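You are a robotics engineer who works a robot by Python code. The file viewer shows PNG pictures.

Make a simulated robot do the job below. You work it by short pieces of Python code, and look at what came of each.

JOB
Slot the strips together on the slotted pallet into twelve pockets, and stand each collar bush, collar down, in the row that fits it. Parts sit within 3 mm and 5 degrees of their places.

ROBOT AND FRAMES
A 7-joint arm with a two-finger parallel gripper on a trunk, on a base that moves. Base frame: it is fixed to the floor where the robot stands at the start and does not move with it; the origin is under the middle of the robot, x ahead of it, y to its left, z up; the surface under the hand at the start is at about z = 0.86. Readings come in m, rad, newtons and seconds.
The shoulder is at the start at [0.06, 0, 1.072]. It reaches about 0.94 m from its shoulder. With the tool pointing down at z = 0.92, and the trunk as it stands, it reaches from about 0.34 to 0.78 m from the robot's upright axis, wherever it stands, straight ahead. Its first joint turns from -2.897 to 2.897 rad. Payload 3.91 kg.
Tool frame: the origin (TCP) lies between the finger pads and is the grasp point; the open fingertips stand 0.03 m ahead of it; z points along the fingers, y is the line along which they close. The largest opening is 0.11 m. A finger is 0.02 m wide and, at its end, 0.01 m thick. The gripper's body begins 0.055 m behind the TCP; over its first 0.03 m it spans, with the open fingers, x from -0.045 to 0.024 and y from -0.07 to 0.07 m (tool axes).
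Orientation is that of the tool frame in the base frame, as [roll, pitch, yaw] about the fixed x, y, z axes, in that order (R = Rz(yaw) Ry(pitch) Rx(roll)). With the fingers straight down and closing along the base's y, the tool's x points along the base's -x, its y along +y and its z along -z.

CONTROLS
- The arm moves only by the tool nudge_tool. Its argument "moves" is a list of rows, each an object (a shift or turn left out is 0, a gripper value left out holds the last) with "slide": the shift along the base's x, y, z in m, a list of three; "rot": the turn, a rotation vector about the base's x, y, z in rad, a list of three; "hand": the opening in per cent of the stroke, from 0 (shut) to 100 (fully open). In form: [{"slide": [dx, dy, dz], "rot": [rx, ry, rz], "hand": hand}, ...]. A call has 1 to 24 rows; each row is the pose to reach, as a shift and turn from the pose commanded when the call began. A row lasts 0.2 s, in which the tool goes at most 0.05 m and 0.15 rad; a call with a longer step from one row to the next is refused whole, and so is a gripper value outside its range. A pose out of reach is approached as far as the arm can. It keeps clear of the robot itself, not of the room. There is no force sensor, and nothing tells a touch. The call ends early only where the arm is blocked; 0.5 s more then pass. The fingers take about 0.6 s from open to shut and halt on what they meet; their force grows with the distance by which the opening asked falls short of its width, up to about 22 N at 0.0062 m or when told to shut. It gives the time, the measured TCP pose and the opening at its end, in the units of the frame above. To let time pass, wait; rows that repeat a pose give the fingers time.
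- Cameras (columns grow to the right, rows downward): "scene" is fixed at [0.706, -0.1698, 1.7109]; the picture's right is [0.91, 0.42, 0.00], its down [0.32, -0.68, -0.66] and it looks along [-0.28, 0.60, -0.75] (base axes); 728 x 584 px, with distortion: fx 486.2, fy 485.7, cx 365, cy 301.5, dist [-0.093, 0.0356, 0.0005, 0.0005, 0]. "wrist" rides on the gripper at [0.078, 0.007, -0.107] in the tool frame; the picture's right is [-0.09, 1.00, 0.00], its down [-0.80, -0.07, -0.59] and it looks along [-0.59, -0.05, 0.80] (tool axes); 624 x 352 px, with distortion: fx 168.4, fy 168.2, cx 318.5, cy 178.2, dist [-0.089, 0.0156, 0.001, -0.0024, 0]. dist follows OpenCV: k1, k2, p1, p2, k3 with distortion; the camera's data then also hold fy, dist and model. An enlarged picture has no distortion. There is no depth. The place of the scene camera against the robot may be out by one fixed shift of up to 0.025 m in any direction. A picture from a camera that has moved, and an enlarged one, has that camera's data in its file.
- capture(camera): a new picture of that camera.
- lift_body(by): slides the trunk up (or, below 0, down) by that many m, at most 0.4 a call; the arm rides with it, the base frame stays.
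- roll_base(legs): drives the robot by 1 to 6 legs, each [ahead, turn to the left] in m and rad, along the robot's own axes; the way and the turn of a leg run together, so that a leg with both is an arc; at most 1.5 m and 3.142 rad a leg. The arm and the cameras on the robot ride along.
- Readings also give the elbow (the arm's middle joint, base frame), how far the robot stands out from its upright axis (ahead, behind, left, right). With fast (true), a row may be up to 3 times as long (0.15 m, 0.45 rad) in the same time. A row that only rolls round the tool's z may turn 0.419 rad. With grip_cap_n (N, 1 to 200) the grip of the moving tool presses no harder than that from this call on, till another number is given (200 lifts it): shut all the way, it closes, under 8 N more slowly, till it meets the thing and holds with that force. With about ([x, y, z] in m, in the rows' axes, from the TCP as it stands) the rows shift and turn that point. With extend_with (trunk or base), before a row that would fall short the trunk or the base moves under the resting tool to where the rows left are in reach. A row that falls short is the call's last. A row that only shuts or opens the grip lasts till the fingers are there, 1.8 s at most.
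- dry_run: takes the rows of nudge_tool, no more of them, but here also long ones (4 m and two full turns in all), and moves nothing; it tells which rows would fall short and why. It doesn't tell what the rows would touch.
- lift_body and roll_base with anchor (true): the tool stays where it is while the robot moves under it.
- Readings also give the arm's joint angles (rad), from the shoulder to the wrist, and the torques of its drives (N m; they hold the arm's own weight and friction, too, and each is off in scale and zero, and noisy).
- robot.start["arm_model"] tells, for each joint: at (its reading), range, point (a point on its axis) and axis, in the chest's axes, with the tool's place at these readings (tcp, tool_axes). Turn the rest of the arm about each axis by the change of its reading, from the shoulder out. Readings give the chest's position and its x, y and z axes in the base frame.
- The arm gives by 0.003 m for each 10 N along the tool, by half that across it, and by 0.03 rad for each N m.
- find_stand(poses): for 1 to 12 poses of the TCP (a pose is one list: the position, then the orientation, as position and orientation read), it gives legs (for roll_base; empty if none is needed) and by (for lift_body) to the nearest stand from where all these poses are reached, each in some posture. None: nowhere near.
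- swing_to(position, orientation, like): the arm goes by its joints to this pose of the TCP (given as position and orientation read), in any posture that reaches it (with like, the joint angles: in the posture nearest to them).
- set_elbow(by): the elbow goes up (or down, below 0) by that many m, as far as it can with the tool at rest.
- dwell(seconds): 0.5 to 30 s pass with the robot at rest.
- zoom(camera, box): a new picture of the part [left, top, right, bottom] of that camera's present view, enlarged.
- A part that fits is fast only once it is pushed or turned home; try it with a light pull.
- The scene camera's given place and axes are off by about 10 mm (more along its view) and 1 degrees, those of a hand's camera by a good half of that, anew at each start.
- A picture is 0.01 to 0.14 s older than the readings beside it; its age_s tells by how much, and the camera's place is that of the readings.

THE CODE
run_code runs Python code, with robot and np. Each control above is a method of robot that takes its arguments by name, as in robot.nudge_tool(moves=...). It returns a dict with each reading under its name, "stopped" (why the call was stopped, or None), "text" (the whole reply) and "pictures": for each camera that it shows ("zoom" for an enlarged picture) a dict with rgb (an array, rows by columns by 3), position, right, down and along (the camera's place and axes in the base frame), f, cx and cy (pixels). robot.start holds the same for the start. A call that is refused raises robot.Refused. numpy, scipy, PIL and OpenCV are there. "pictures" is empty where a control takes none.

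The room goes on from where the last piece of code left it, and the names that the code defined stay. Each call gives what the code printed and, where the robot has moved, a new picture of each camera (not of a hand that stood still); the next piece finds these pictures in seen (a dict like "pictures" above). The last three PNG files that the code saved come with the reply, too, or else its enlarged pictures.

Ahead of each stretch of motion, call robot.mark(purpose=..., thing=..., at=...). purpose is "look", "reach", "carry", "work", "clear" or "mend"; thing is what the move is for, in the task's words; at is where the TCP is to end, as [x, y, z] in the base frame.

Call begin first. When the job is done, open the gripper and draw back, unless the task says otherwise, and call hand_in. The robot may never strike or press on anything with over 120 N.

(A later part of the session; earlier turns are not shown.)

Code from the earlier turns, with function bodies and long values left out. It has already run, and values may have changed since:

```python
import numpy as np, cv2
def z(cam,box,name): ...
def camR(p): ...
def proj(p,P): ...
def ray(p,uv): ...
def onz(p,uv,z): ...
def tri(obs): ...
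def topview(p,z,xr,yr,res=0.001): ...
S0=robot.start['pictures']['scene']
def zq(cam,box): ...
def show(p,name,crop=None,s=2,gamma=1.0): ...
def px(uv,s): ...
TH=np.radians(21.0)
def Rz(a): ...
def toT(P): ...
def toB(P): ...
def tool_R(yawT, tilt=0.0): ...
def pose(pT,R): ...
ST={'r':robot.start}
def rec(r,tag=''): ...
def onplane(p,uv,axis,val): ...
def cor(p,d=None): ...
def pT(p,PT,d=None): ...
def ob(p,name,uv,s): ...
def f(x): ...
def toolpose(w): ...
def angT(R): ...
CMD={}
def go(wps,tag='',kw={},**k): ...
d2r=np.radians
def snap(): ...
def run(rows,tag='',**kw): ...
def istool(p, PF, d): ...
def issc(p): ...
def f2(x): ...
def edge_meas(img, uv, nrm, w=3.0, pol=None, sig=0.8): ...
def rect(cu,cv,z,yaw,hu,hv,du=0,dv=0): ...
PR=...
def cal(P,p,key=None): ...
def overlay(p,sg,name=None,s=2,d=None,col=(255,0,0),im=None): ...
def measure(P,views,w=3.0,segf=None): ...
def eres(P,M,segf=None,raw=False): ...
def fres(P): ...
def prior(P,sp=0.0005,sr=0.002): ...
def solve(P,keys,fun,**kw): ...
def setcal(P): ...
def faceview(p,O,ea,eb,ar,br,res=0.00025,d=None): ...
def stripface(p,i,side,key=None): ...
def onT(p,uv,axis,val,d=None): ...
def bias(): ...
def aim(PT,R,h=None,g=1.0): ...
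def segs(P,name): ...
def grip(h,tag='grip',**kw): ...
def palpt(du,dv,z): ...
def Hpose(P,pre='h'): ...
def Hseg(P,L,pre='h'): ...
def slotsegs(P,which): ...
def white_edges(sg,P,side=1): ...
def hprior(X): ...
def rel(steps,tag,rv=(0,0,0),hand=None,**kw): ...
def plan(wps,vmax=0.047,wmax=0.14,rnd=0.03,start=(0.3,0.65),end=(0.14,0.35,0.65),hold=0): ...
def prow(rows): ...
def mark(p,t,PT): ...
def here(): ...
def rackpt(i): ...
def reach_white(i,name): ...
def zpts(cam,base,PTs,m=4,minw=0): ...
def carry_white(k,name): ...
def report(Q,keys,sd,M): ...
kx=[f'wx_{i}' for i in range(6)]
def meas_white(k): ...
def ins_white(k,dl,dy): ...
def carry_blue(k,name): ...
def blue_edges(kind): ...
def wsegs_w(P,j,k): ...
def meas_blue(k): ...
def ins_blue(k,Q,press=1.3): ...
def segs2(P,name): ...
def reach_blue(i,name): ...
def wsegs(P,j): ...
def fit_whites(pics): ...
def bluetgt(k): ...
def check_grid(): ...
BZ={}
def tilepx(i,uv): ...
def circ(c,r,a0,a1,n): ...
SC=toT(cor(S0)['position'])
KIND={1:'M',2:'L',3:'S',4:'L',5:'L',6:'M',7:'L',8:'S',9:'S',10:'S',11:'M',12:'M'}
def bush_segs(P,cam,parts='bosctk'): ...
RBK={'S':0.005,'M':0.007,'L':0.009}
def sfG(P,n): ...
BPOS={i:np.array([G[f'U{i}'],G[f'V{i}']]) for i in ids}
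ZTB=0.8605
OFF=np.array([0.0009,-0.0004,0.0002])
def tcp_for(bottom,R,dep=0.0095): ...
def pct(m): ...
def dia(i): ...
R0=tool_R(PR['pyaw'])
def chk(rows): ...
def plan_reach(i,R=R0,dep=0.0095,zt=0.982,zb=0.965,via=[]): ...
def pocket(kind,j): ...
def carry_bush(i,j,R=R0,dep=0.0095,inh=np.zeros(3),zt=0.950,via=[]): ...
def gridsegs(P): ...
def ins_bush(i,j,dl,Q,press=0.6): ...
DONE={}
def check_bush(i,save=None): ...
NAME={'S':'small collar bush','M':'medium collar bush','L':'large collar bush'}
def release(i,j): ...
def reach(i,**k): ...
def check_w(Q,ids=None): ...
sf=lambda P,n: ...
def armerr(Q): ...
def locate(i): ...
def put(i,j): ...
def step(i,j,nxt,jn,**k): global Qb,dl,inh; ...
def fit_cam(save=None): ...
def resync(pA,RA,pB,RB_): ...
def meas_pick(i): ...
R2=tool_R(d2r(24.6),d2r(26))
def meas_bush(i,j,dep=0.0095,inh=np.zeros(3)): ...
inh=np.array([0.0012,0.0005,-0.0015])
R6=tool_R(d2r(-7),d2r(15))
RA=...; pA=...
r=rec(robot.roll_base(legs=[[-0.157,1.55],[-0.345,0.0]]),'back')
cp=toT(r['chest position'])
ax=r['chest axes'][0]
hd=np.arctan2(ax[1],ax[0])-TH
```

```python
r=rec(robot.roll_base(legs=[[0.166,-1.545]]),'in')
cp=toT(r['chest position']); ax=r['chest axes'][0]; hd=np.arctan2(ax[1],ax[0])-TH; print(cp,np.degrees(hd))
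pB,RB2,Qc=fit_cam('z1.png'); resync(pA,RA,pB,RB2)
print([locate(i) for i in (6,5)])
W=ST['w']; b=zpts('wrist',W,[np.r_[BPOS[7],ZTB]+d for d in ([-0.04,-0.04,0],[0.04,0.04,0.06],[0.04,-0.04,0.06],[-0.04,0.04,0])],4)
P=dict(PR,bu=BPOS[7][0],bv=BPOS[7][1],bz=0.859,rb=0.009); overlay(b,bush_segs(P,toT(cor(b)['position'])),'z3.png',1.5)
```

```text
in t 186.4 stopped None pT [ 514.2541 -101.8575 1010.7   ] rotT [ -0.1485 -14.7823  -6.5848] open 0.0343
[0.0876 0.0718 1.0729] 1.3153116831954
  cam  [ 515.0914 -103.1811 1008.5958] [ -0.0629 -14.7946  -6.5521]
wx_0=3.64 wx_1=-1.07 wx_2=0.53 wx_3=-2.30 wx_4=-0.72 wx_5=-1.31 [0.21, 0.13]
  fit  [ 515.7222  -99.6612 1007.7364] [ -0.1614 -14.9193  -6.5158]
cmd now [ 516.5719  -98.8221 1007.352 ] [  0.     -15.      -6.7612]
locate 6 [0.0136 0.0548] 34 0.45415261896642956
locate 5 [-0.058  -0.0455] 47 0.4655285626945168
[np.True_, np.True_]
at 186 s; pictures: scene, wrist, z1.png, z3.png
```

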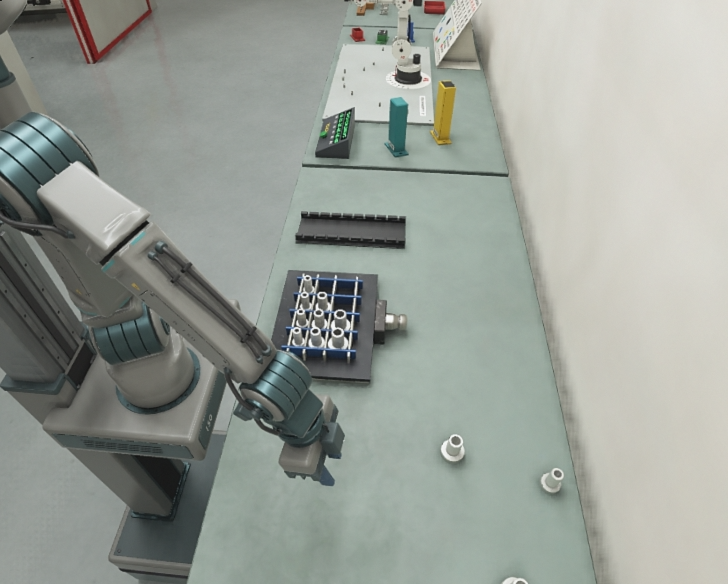

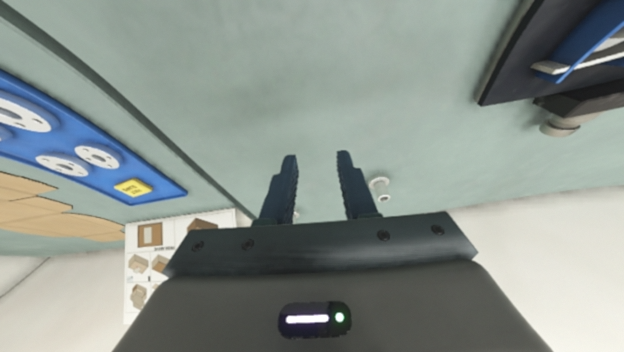

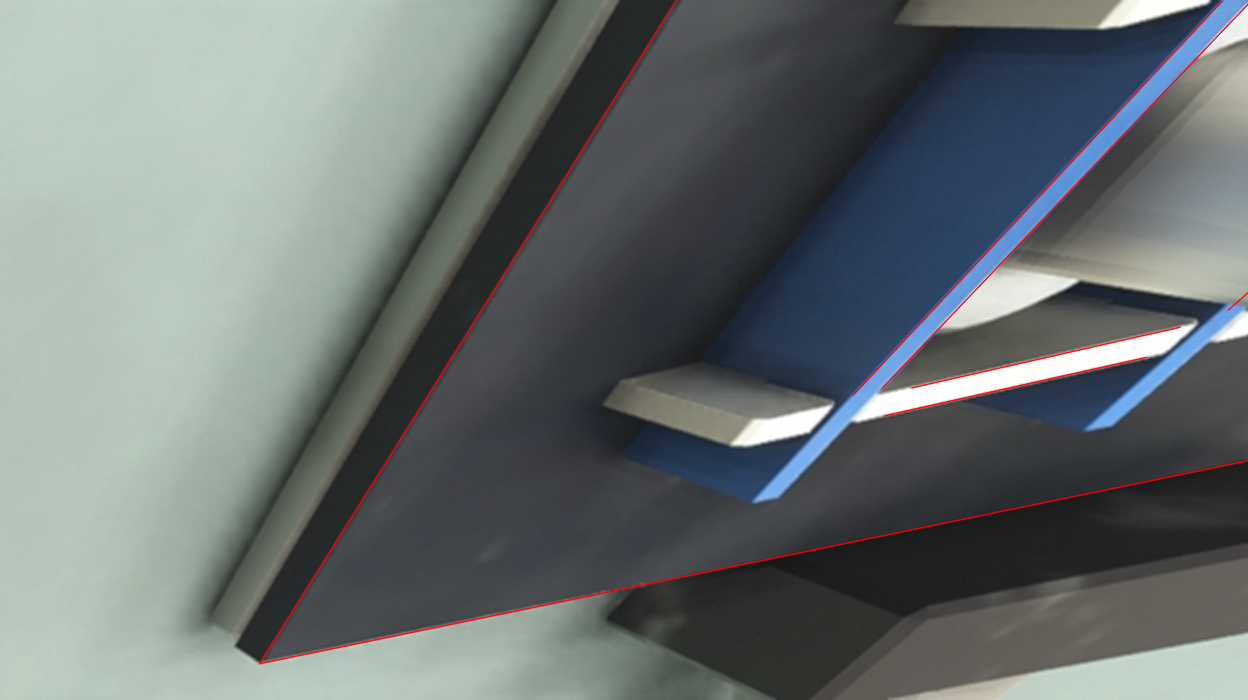

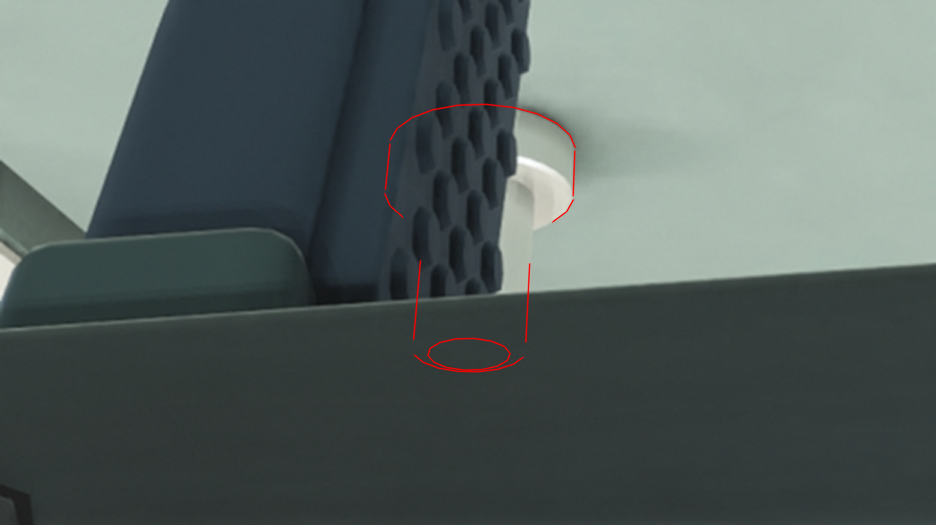

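```python
CMD['p']=toB(np.array([0.5155,-0.1021,1.0099]))
OFF=np.array([0.0009,0.0004,0.0002]); ZTB=0.8595
BPOS[6]=BPOS[6]+[0.0003,0.0003]
g=tcp_for(np.r_[BPOS[6],ZTB],R6,0.0085); h=pct(dia(6)+0.014)
rows=plan([(g+[0,0,0.044],R6,h),(g,R6,h)],rnd=0.02); chk(rows)
run(rows,'reach b6'); o=meas_pick(6)
```

```text
reach b6 rows 13 t 189.3 stopped None open 0.0343 q [0.319, 1.182, 0.396, 0.721, -0.408, 1.031, 0.098]
  cmd  [899.7825 -49.3384 923.0015] [ -0. -15.  -7.]
  read [898.5495 -48.6421 924.    ] [ -0.0913 -14.725   -6.6421]
  cam  [898.8395 -50.0446 923.346 ] [ -0.0398 -14.8242  -6.5082]
bush seen at 905.014976610067 -50.31733338596732 859.1740520845117 map [904.1487 -50.385 ] in tool [-0.5444  0.4443 22.0447] res 0.1065819975208579
at 189 s; pictures: scene, wrist, z1.png
```

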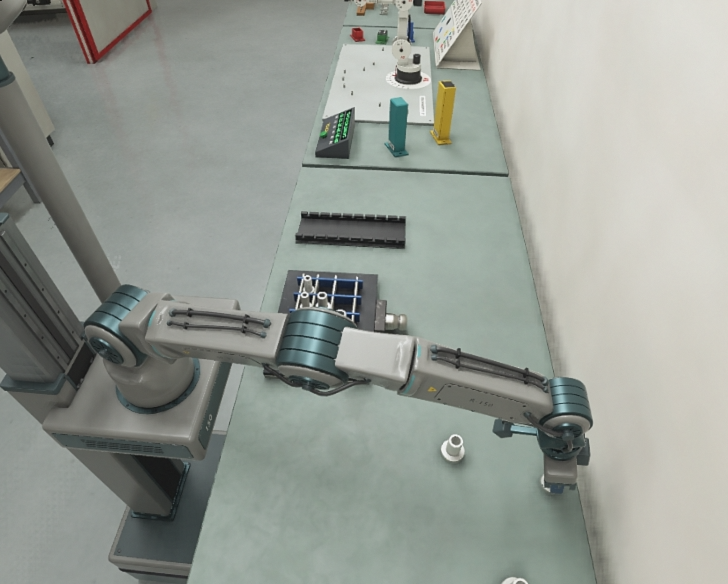

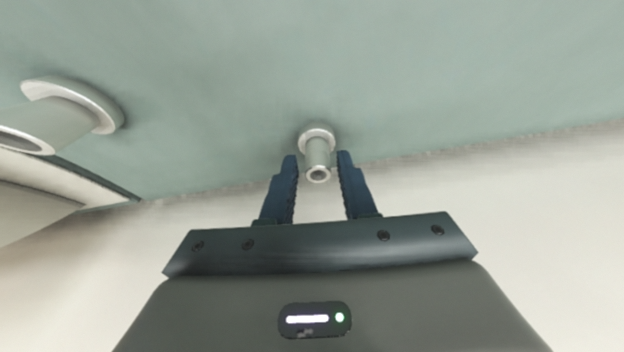

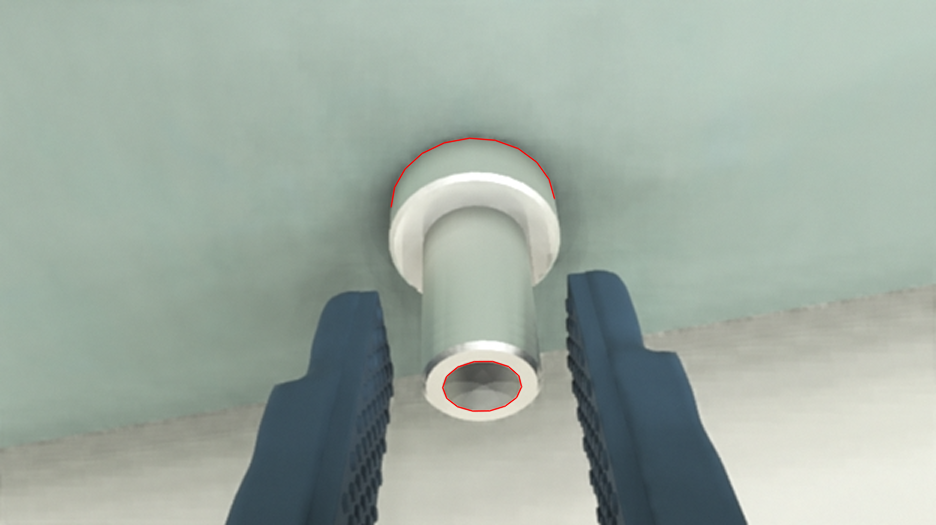

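```python
b=zq('wrist',[0,65,140,170]); cam=toT(cor(b)['position'])
P=dict(PR,bu=BPOS[7][0],bv=BPOS[7][1],bz=0.8592,rb=0.009); sf=lambda P,n:bush_segs(P,cam,'bcks')
for w in (14,8,4,3):
    M=measure(P,[(b,None,['x'])],w,sf); solve(P,['bu','bv'],lambda X:np.concatenate(eres(X,M,sf))*0.3)
print('bush 7',P['bu'],P['bv'],BPOS[7],np.median(np.abs(eres(P,M,sf,raw=True)[0]))); overlay(b,sf(P,''),'z2.png',1.5); P7=dict(P)
inh=np.array([0.0007,0,-0.0005])
carry_bush(6,3,R=R6,dep=0.0085,inh=inh,zt=0.952); dl,Qb=meas_bush(6,3,dep=0.0085,inh=inh)
```

```text
bush 7 0.8224701838372211 -0.2341282340764292 [ 0.8202 -0.2339] 0.1947095096725867
grip rows 1 t 189.9 stopped None open 0.0211 q [0.319, 1.182, 0.396, 0.721, -0.408, 1.031, 0.098]
  cmd  [899.7825 -49.3384 923.0015] [ -0. -15.  -7.]
  read [898.7362 -48.7138 924.3   ] [ -0.1485 -14.8396  -6.6421]
carry b6 rows 18 t 194.0 stopped None open 0.0211 q [-0.419, 0.276, 0.49, 2.253, -0.642, 0.606, 1.55]
  cmd  [435.4941 352.3686 976.3894] [ -0. -15.  -7.]
  read [434.8743 351.2873 975.9   ] [ -0.2058 -14.725   -6.5275]
  cam  [435.0219 351.9022 974.9962] [ -0.1823 -14.7309  -6.5507]
wx_0=-0.96 wx_1=0.77 wx_2=-0.36 wx_3=-2.37 wx_4=1.45 wx_5=-0.13 [0.23, 0.28]
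bu=440.69(0.04) bv=350.45(0.06) bz=912.10(0.05) bx=3.98(1.94) by=1.96(2.31) [(28, 0.15), (28, 0.17)]
delta [ -0.1272   0.8769 -30.7094] arm err [-0.3664 -1.3241 -0.3714]
at 194 s; pictures: scene, wrist, z2.png, z1.png, z3.png
```

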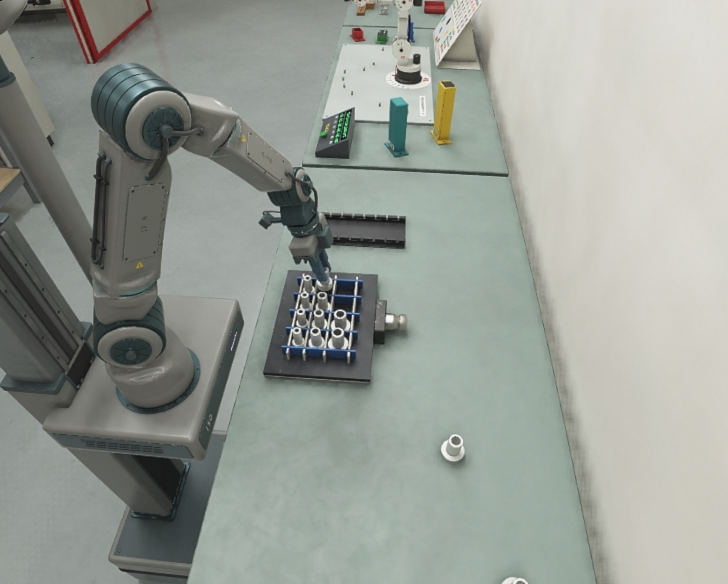

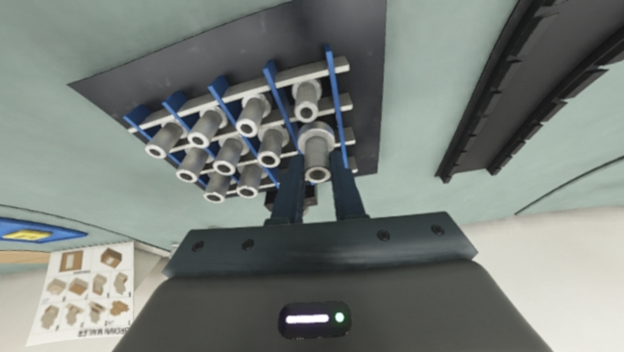

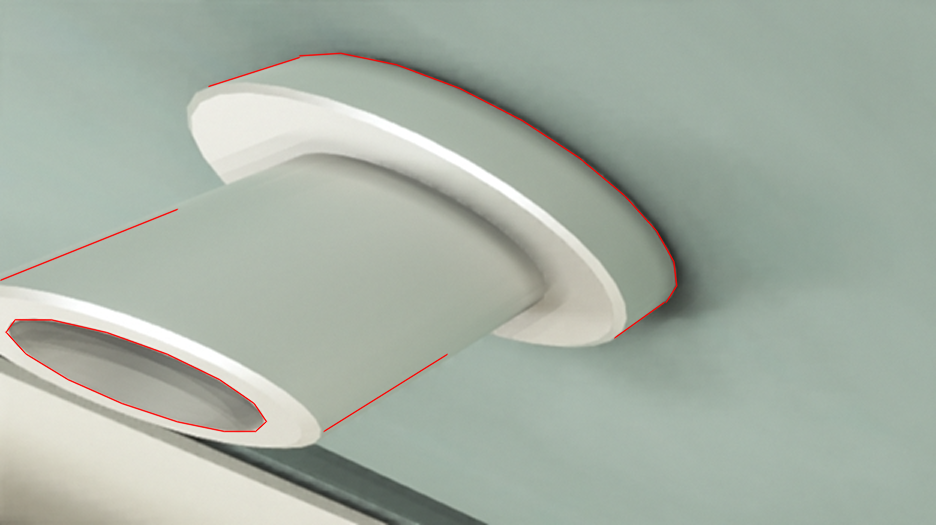

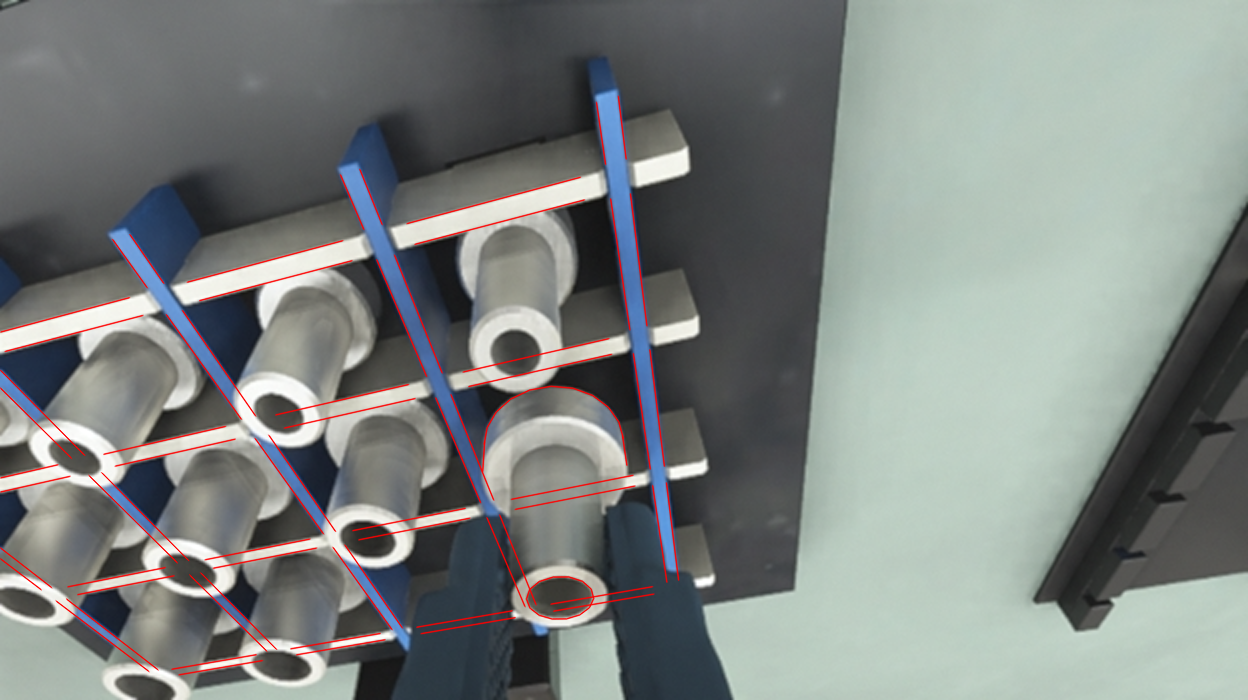

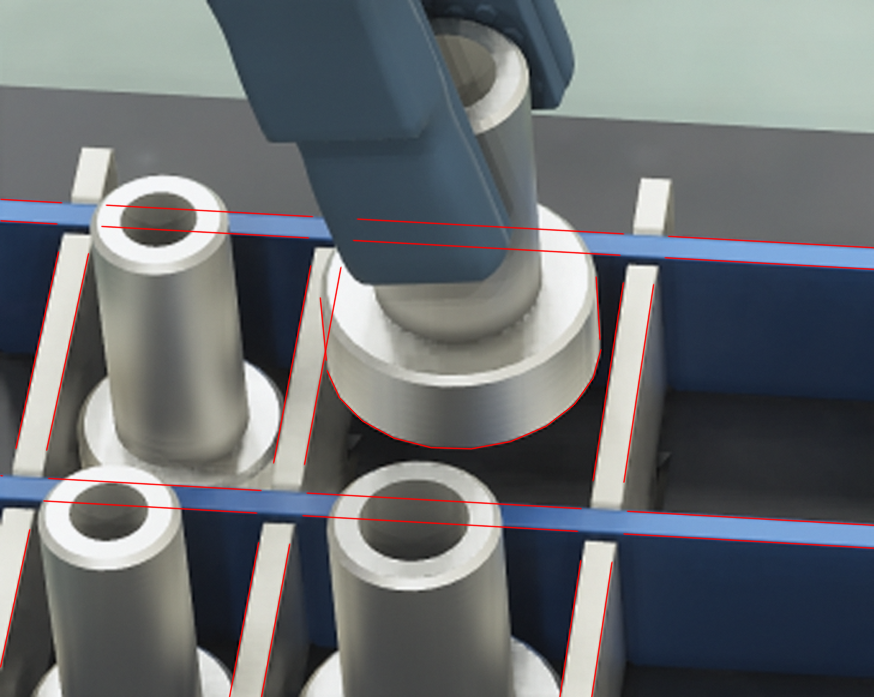

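```python
AEM=np.array([-0.6,-1.0]); OFF=np.array([0.0007,0.0008,0.0002])
BPOS[7]=np.array([0.8217,-0.2341]); R7=tool_R(d2r(-12),d2r(10))
if put(6,3):
    release(6,3)
    e=zq('scene',[516-24,564-19,516+24,564+19]); df=np.abs(cv2.blur(e['rgb'].astype(float)-BZ[7]['rgb'].astype(float),(9,9))); print('diff',df.mean(),df.max())
    show(np.hstack([e['rgb'],BZ[7]['rgb']]),'z2.png',s=0.6)
    if df.max()<45:
        o=reach(7,R=R7,dep=0.009,zt=0.985)
```

```text
arm err [-0.3664 -1.3241 -0.3714] use [  0.0363   0.6501 -30.7094]
ins rows 5 t 195.4 stopped None open 0.0211 q [-0.449, 0.351, 0.464, 2.276, -0.778, 0.548, 1.688]
  cmd  [435.5304 353.0187 945.08  ] [ -0. -15.  -7.]
  read [434.6367 352.3426 946.2   ] [ -0.2058 -14.8396  -6.5275]
slip z,v [0.0238 0.0118] went -29.69999999999995 asked -31.30940199612271 [0.58, -13.1, 1.47, -5.47, -0.11, -0.06, -0.01]
open rows 1 t 195.9 stopped None open 0.0298 q [-0.45, 0.353, 0.463, 2.274, -0.777, 0.55, 1.693]
  cmd  [435.5304 353.0187 945.08  ] [ -0. -15.  -7.]
  read [434.8592 352.3643 946.1   ] [ -0.2058 -14.7823  -6.8713]
diff 0.5680182014567173 5.37037037037037
reach b7 rows 20 t 200.3 stopped None open 0.0392 q [0.604, 1.159, 0.405, 0.764, -0.377, 1.107, -0.089]
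  cmd  [ 818.918  -232.5599  922.8886] [  0. -10. -12.]
  read [ 819.2714 -233.4032  922.    ] [ -0.2631  -9.5684 -11.7987]
  cam  [ 819.4896 -234.3345  920.9266] [ -0.2306  -9.6255 -11.7167]
bush seen at 823.5207993899293 -234.33460998628496 858.169254458406 map [ 821.7 -234.1] in tool [-0.5881  0.8995 20.1357] res 0.10942484542267261
at 200 s; pictures: scene, wrist, z3.png, z2.png, z1.png
```

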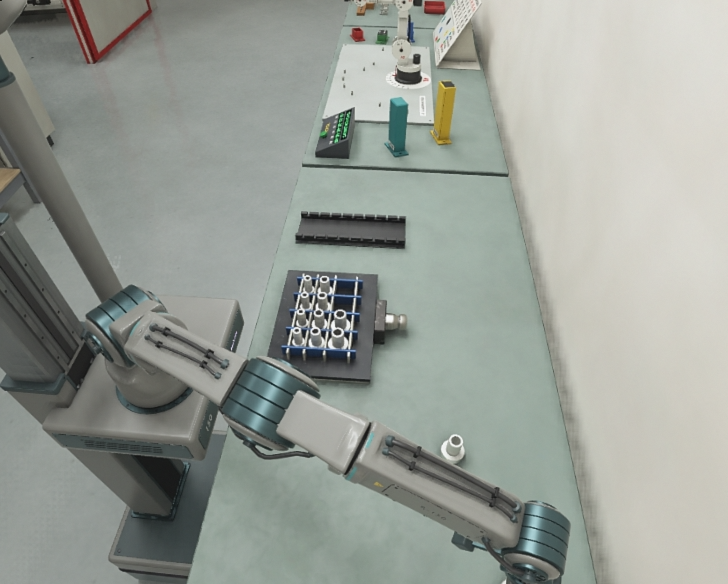

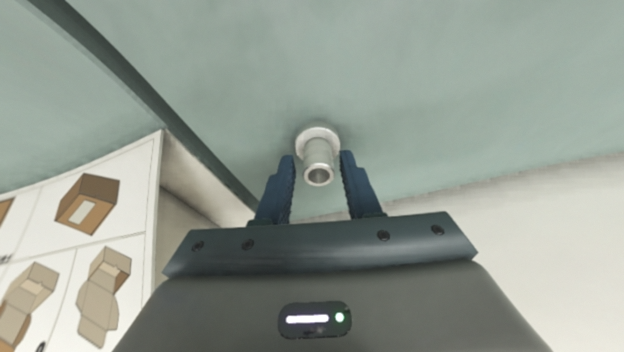

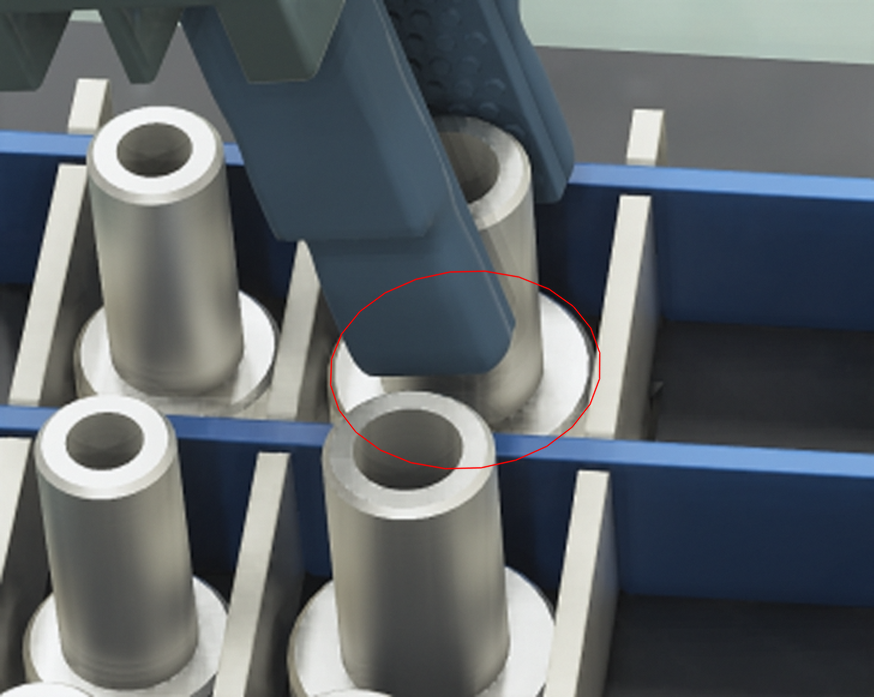

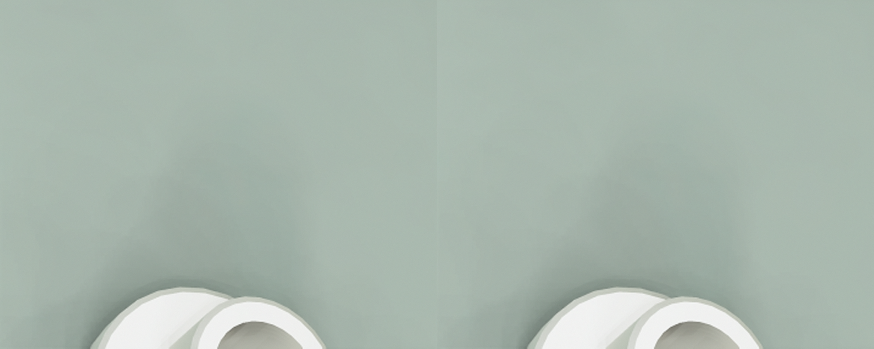

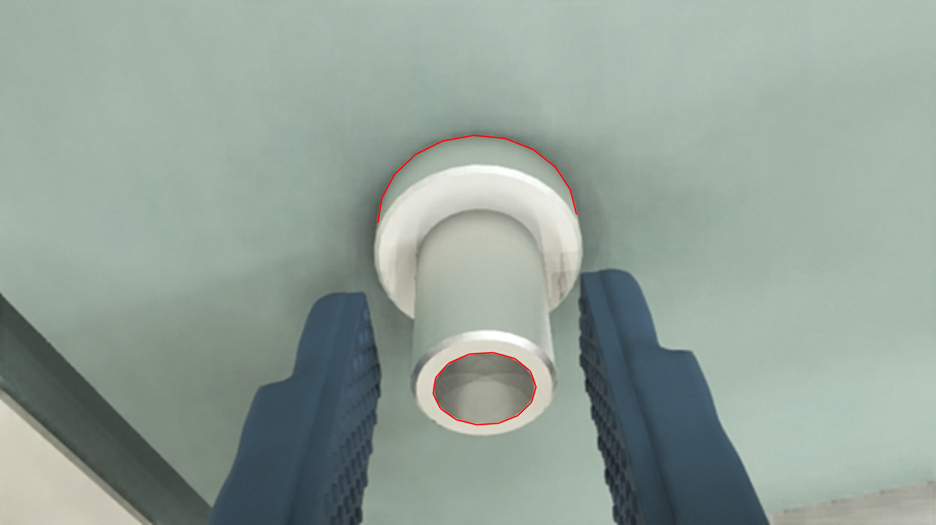

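```python
_=check_bush(6);_=check_bush(2)
inh=np.array([0.0005,0,0.0003])
carry_bush(7,3,R=R7,dep=0.009,inh=inh,zt=0.952); dl,Qb=meas_bush(7,3,dep=0.009,inh=inh)
```

```text
placed 6 M 3 top off [ 0.0533 -1.0687] 0.06900517859337246
placed 2 L 0 top off [-0.342   0.3688] 0.19608004687038905
grip rows 1 t 200.9 stopped None open 0.0253 q [0.602, 1.157, 0.405, 0.768, -0.377, 1.105, -0.087]
  cmd  [ 818.918  -232.5599  922.8886] [  0. -10. -12.]
  read [ 819.098  -231.6227  922.9   ] [ -0.3204  -9.4538 -11.7987]
carry b7 rows 19 t 205.1 stopped None open 0.0253 q [-0.274, 0.384, 0.55, 2.1, -0.546, 0.698, 1.431]
  cmd  [483.2722 353.9516 975.4764] [ -0. -10. -12.]
  read [483.0758 354.6359 974.2   ] [ -0.3204  -9.5684 -11.7987]
  cam  [483.0344 353.643  974.7952] [ -0.2498  -9.6656 -11.7927]
wx_0=-0.85 wx_1=0.02 wx_2=0.05 wx_3=-1.20 wx_4=-0.02 wx_5=-1.42 [0.22, 0.22]
bu=486.70(0.04) bv=352.01(0.07) bz=911.93(0.05) bx=3.64(2.04) by=-2.41(1.98) [(26, 0.11), (34, 0.19)]
delta [ -0.1488   0.3993 -30.5451] arm err [-0.6126 -1.3517 -0.6371]
at 205 s; pictures: scene, wrist, z1.png, z3.png
```

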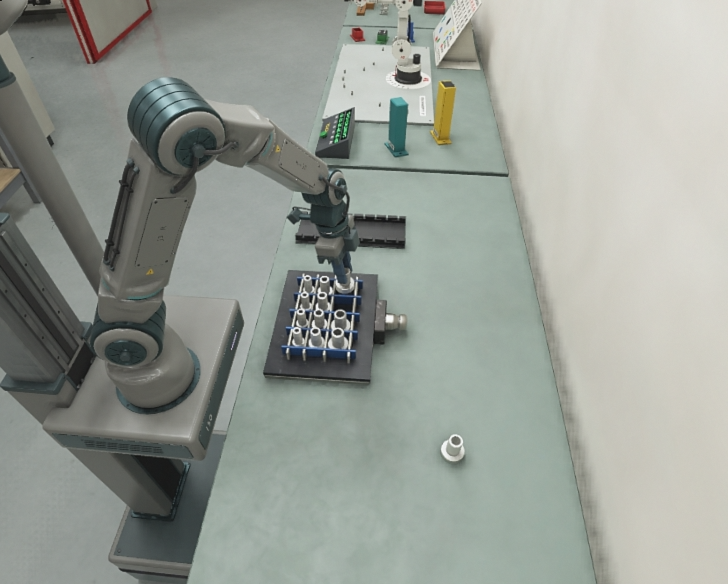

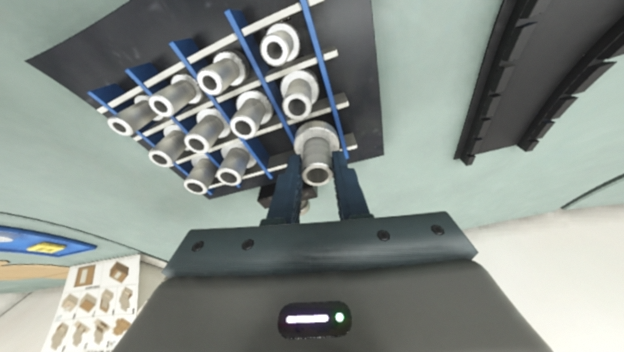

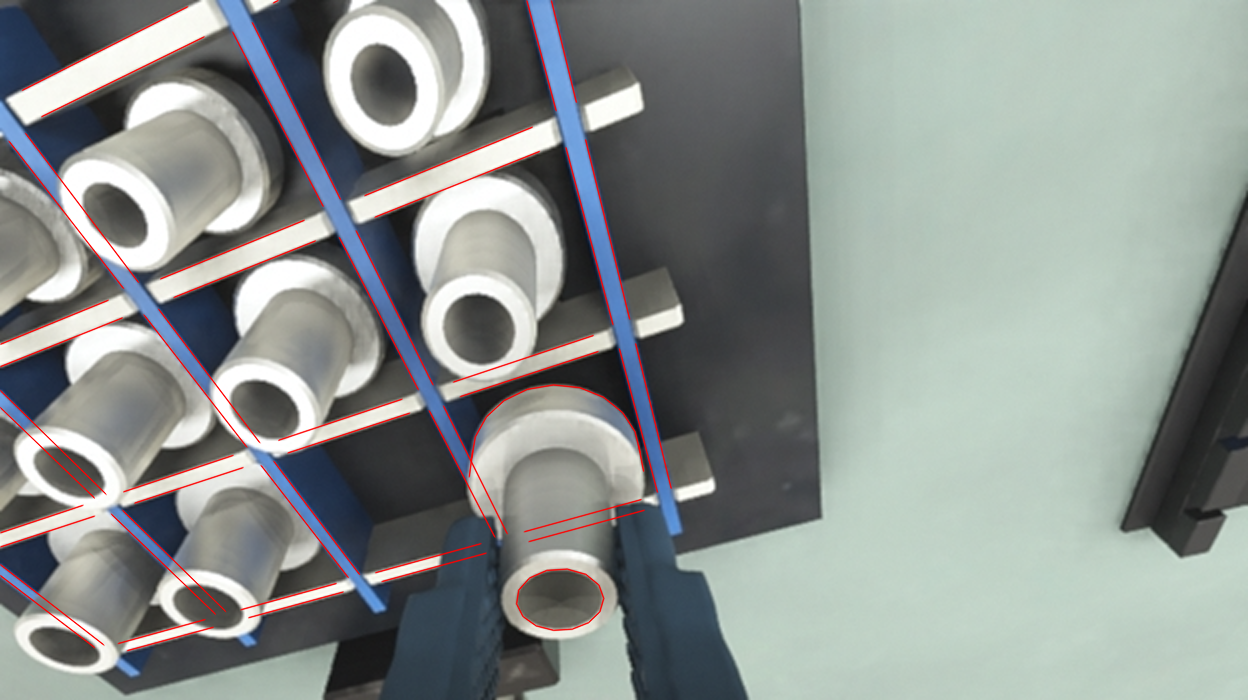

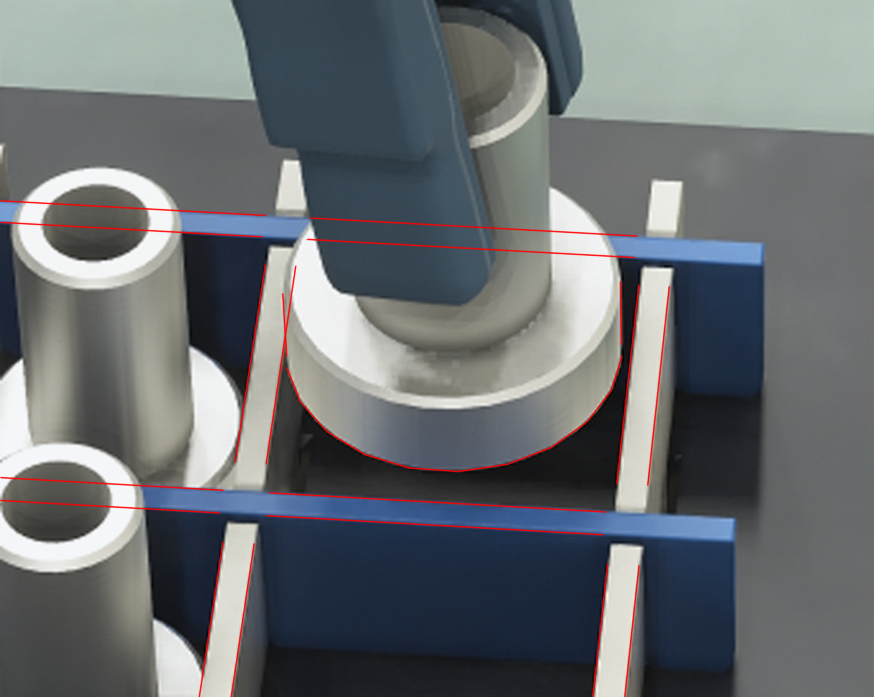

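```python
AEM=np.array([-0.5,-1.6]); OFF=np.array([0.0005,0.0013,0.0003])
dl_=dl.copy()
def step(i,j,nxt,jn,**k):
    global dl,Qb,inh
    if not put(i,j): print('CHECK SEAT'); return
    release(i,j)
    z_=ZTB; globals()['ZTB']=0.8605; good=locate(nxt); globals()['ZTB']=z_
    if not good: print('CHECK PLACE'); return
    o=reach(nxt,**k)
    if abs(o[0])>0.004 or abs(o[1])>0.0035: print('CHECK PICK'); return
    inh=np.array([-0.8*o[0],0,0]); carry_bush(nxt,jn,inh=inh,zt=0.952); dl,Qb=meas_bush(nxt,jn,inh=inh); check_w(Qb)
step(7,3,5,2,zt=0.985)
```

```text
arm err [-0.6126 -1.3517 -0.6371] use [ -0.2276   0.5731 -30.5451]
ins rows 5 t 206.5 stopped None open 0.0253 q [-0.325, 0.442, 0.497, 2.121, -0.616, 0.632, 1.503]
  cmd  [483.0446 354.5247 944.3314] [ -0. -10. -12.]
  read [482.6382 354.054  944.    ] [ -0.3204  -9.5684 -11.7987]
slip z,v [0.0213 0.0166] went -30.200000000000003 asked -31.145055698431136 [0.79, -14.69, 2.25, -6.01, -0.06, -0.13, -0.01]
open rows 1 t 207.2 stopped None open 0.0345 q [-0.33, 0.442, 0.492, 2.121, -0.623, 0.628, 1.511]
  cmd  [483.0446 354.5247 944.3314] [ -0. -10. -12.]
  read [482.4365 355.2026 943.2   ] [ -0.2631  -9.7976 -11.7987]
locate 5 [-0.06   -0.0462] 47 0.47306016865609524
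reach b5 rows 14 t 210.4 stopped None open 0.0415 q [0.494, 0.836, 0.538, 1.487, -0.485, 0.955, 0.178]
  cmd  [729.2691  -1.6654 922.8   ] [0.    0.    1.291]
  read [729.1382  -1.9278 923.6   ] [-0.1485  0.1719  1.6085]
  cam  [730.1066  -2.0014 923.2249] [-0.0834  0.1369  1.5466]
bush seen at 730.4003568977661 -2.0277247112088093 858.4104599356122 map [728.7691  -2.9654] in tool [-0.3451 -0.0025 21.8137] res 0.33921783128005034
grip rows 1 t 210.9 stopped None open 0.0253 q [0.494, 0.836, 0.538, 1.487, -0.487, 0.955, 0.178]
  cmd  [729.2691  -1.6654 922.8   ] [0.    0.    1.291]
  read [729.2674  -1.8703 923.4   ] [-0.1485  0.1719  1.6085]
carry b5 rows 13 t 214.0 stopped None open 0.0253 q [0.033, 0.398, 0.717, 2.119, -0.38, 0.754, 0.923]
  cmd  [488.0235 303.7115 975.6879] [0.    0.    1.291]
  read [487.0354 305.2358 975.7   ] [-0.1485  0.1719  1.6085]
  cam  [488.184  303.0612 975.2749] [0.0151 0.0171 1.5832]
wx_0=-0.40 wx_1=-0.12 wx_2=-1.49 wx_3=-0.08 wx_4=0.32 wx_5=-1.97 [0.2, 0.18]
bu=486.80(0.03) bv=302.69(0.07) bz=912.63(0.07) bx=0.78(1.92) by=0.87(1.81) [(26, 0.04), (34, 0.24)]
delta [  0.9993  -0.2805 -31.2426] arm err [-0.8467 -0.9744  0.7256]
placed 3 S 3 top off [-0.7094  0.0791] 0.46
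placed 8 S 2 top off [ 0.6486 -1.3813] 0.3
placed 9 S 1 top off [0.0047 0.0791] 0.28
placed 10 S 0 top off [-0.4132 -1.0139] 0.21
placed 11 M 2 top off [1.1232 0.1201] 0.49
placed 12 M 1 top off [ 0.1135 -0.2652] 0.3
placed 4 L 1 top off [ 0.0959 -0.6383] 0.32
placed 1 M 0 top off [ 0.1597 -0.3507] 0.26
placed 2 L 0 top off [-0.1401  0.2684] 0.25
placed 6 M 3 top off [ 0.0677 -0.9077] 0.27
placed 7 L 3 top off [-0.3593  0.7076] 0.46
at 214 s; pictures: scene, wrist, z1.png, z3.png
```

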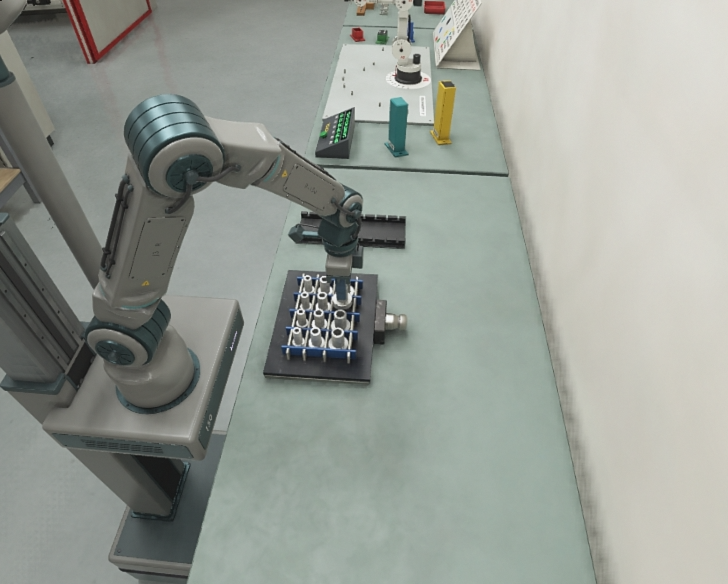

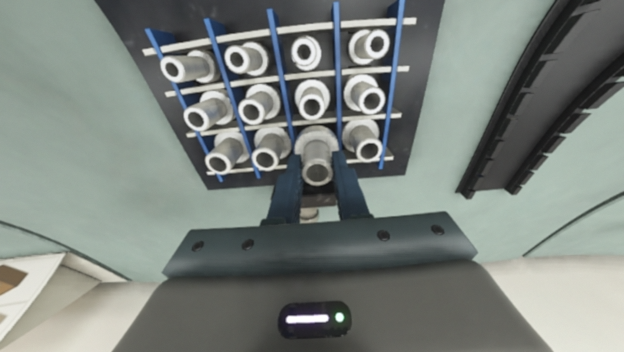

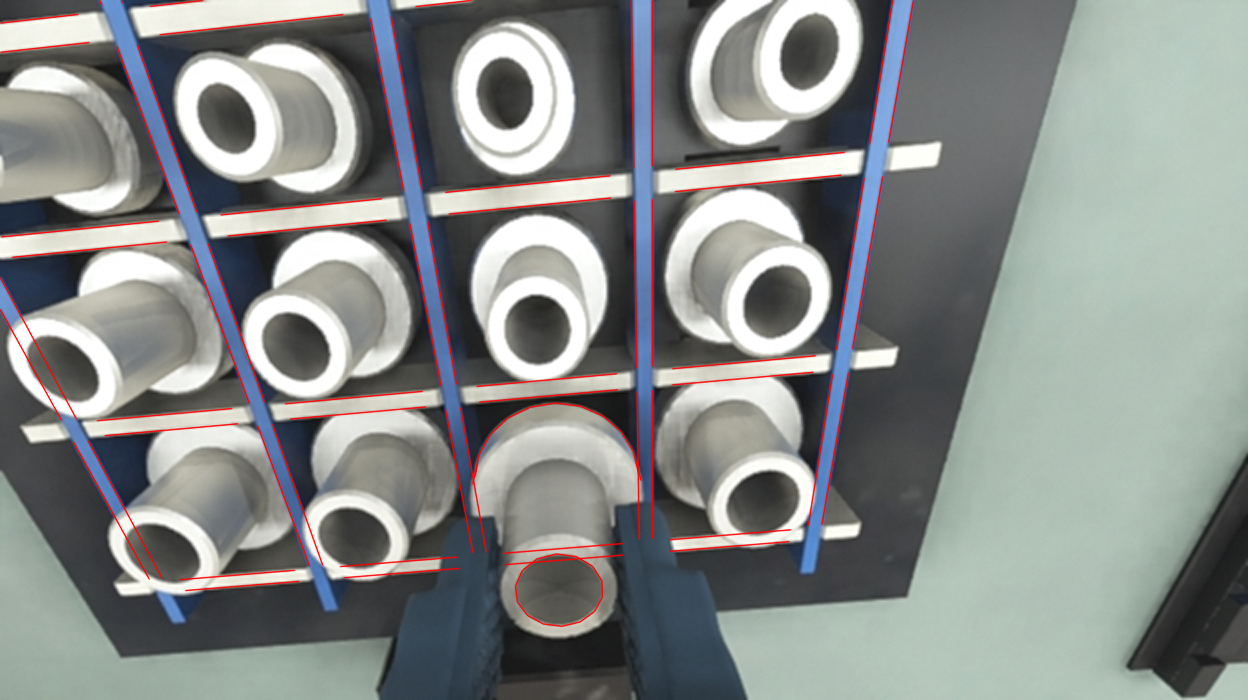

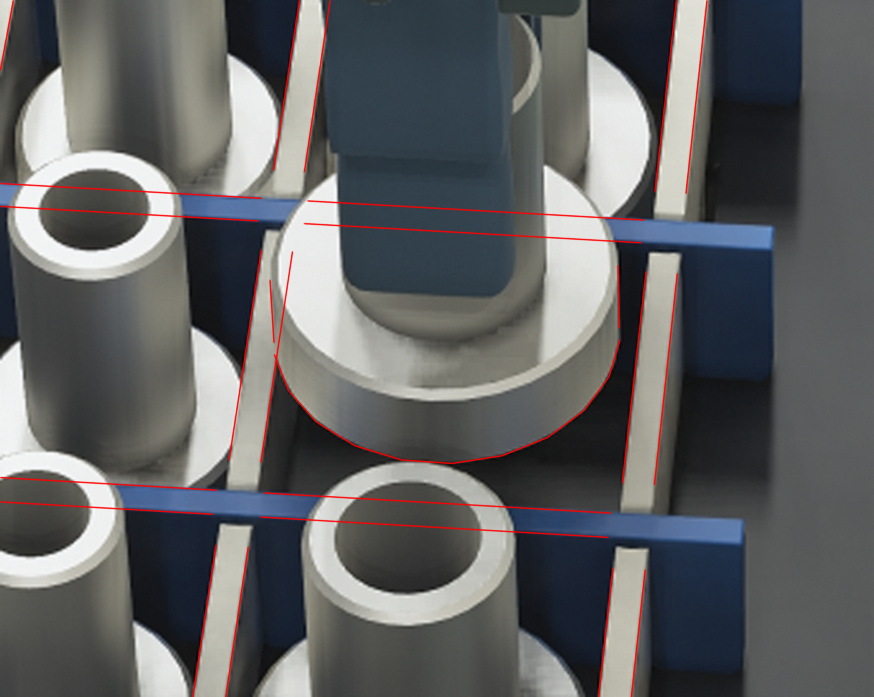

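```python
print(here(), dl, DONE)
AEM=np.array([-0.65,-1.3])
ok=put(5,2)
print('ok',ok)
```

```text
[0.488  0.3037 0.9757] [  0.9993  -0.2805 -31.2426] {3: 3, 8: 2, 9: 1, 10: 0, 11: 2, 12: 1, 4: 1, 1: 0, 2: 0, 6: 3, 7: 3}
arm err [-0.8467 -0.9744  0.7256] use [  0.8616  -0.0526 -31.2426]
ins rows 5 t 215.3 stopped None open 0.0253 q [-0.017, 0.459, 0.66, 2.14, -0.445, 0.681, 0.976]
  cmd  [488.8851 303.6588 943.8453] [0.    0.    1.291]
  read [486.8213 303.2828 944.8   ] [-0.1485  0.1719  1.6085]
slip z,v [ 0.0498 -0.003 ] went -30.900000000000038 asked -31.84259993796863 [0.6, -11.9, 1.91, -5.27, -0.18, 0.02, -0.09]
ok True
at 215 s; pictures: scene, wrist, z3.png
```

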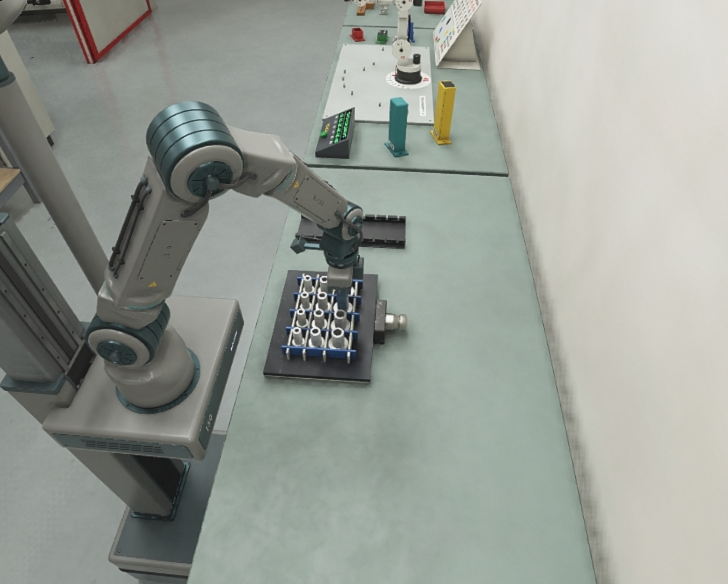

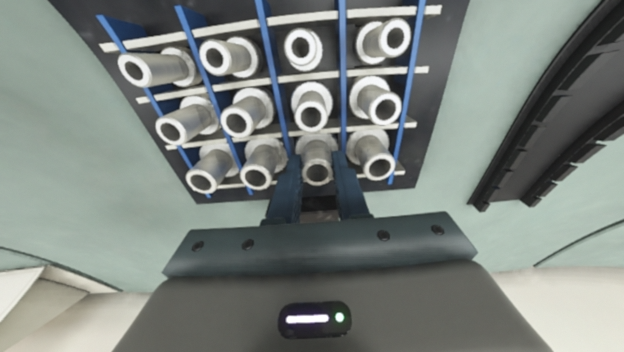

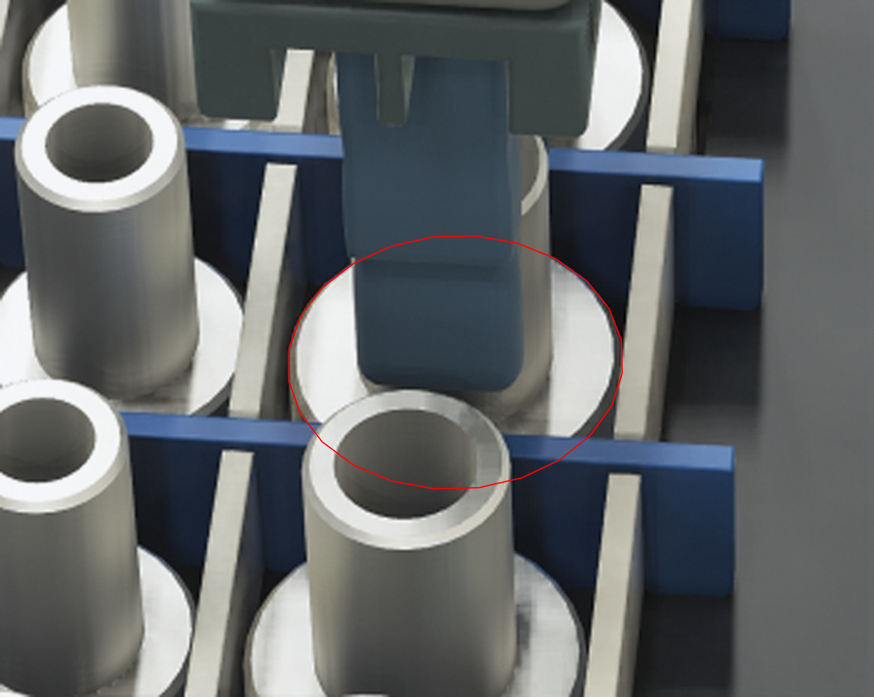

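```python
release(5,2)
c=here()
tg=[0.50,0.33,1.10]
mark('clear',NAME['L'],tg)
go([([c[0],c[1],0.995],R0),(tg,R0,100)],'up')
print(here())
for i in DONE: check_bush(i)
show(zq('scene',[275,262,375,372]),'z2.png',s=1.6)
```

```text
open rows 1 t 216.0 stopped None open 0.0339 q [-0.017, 0.461, 0.658, 2.14, -0.447, 0.679, 0.977]
  cmd  [488.8851 303.6588 943.8453] [0.    0.    1.291]
  read [487.6332 302.3284 943.6   ] [-0.1485  0.1719  1.6085]
up rows 7 t 217.7 stopped None open 0.11 q [0.093, 0.258, 0.819, 1.876, -0.208, 1.096, 0.801]
  cmd  [ 500.  330. 1100.] [0.    0.    1.291]
  read [ 497.494   330.2491 1101.4   ] [-0.034   0.2865  1.6085]
[0.5  0.33 1.1 ]
placed 3 S 3 top off [-0.695  -0.0616] 0.07012694937419693
placed 8 S 2 top off [ 0.6384 -1.4788] 0.12255153637153918
placed 9 S 1 top off [-0.0468  0.0891] 0.09973428089391187
placed 10 S 0 top off [-0.5329 -0.8976] 0.13480483348587202
placed 11 M 2 top off [1.0688 0.0431] 0.07975575900758239
placed 12 M 1 top off [ 0.0186 -0.2603] 0.09202142955967654
placed 4 L 1 top off [-0.0917 -0.6652] 0.2008086366877851
placed 1 M 0 top off [-0.0083 -0.1902] 0.08704339054147284
placed 2 L 0 top off [-0.3416  0.3691] 0.19064391764393385
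placed 6 M 3 top off [ 0.0537 -1.0683] 0.06364946102618772
placed 7 L 3 top off [-0.419   0.4584] 0.22159485844785076
placed 5 L 2 top off [0.0389 0.1255] 0.15493889869771083
at 218 s; pictures: scene, wrist, z2.png
```

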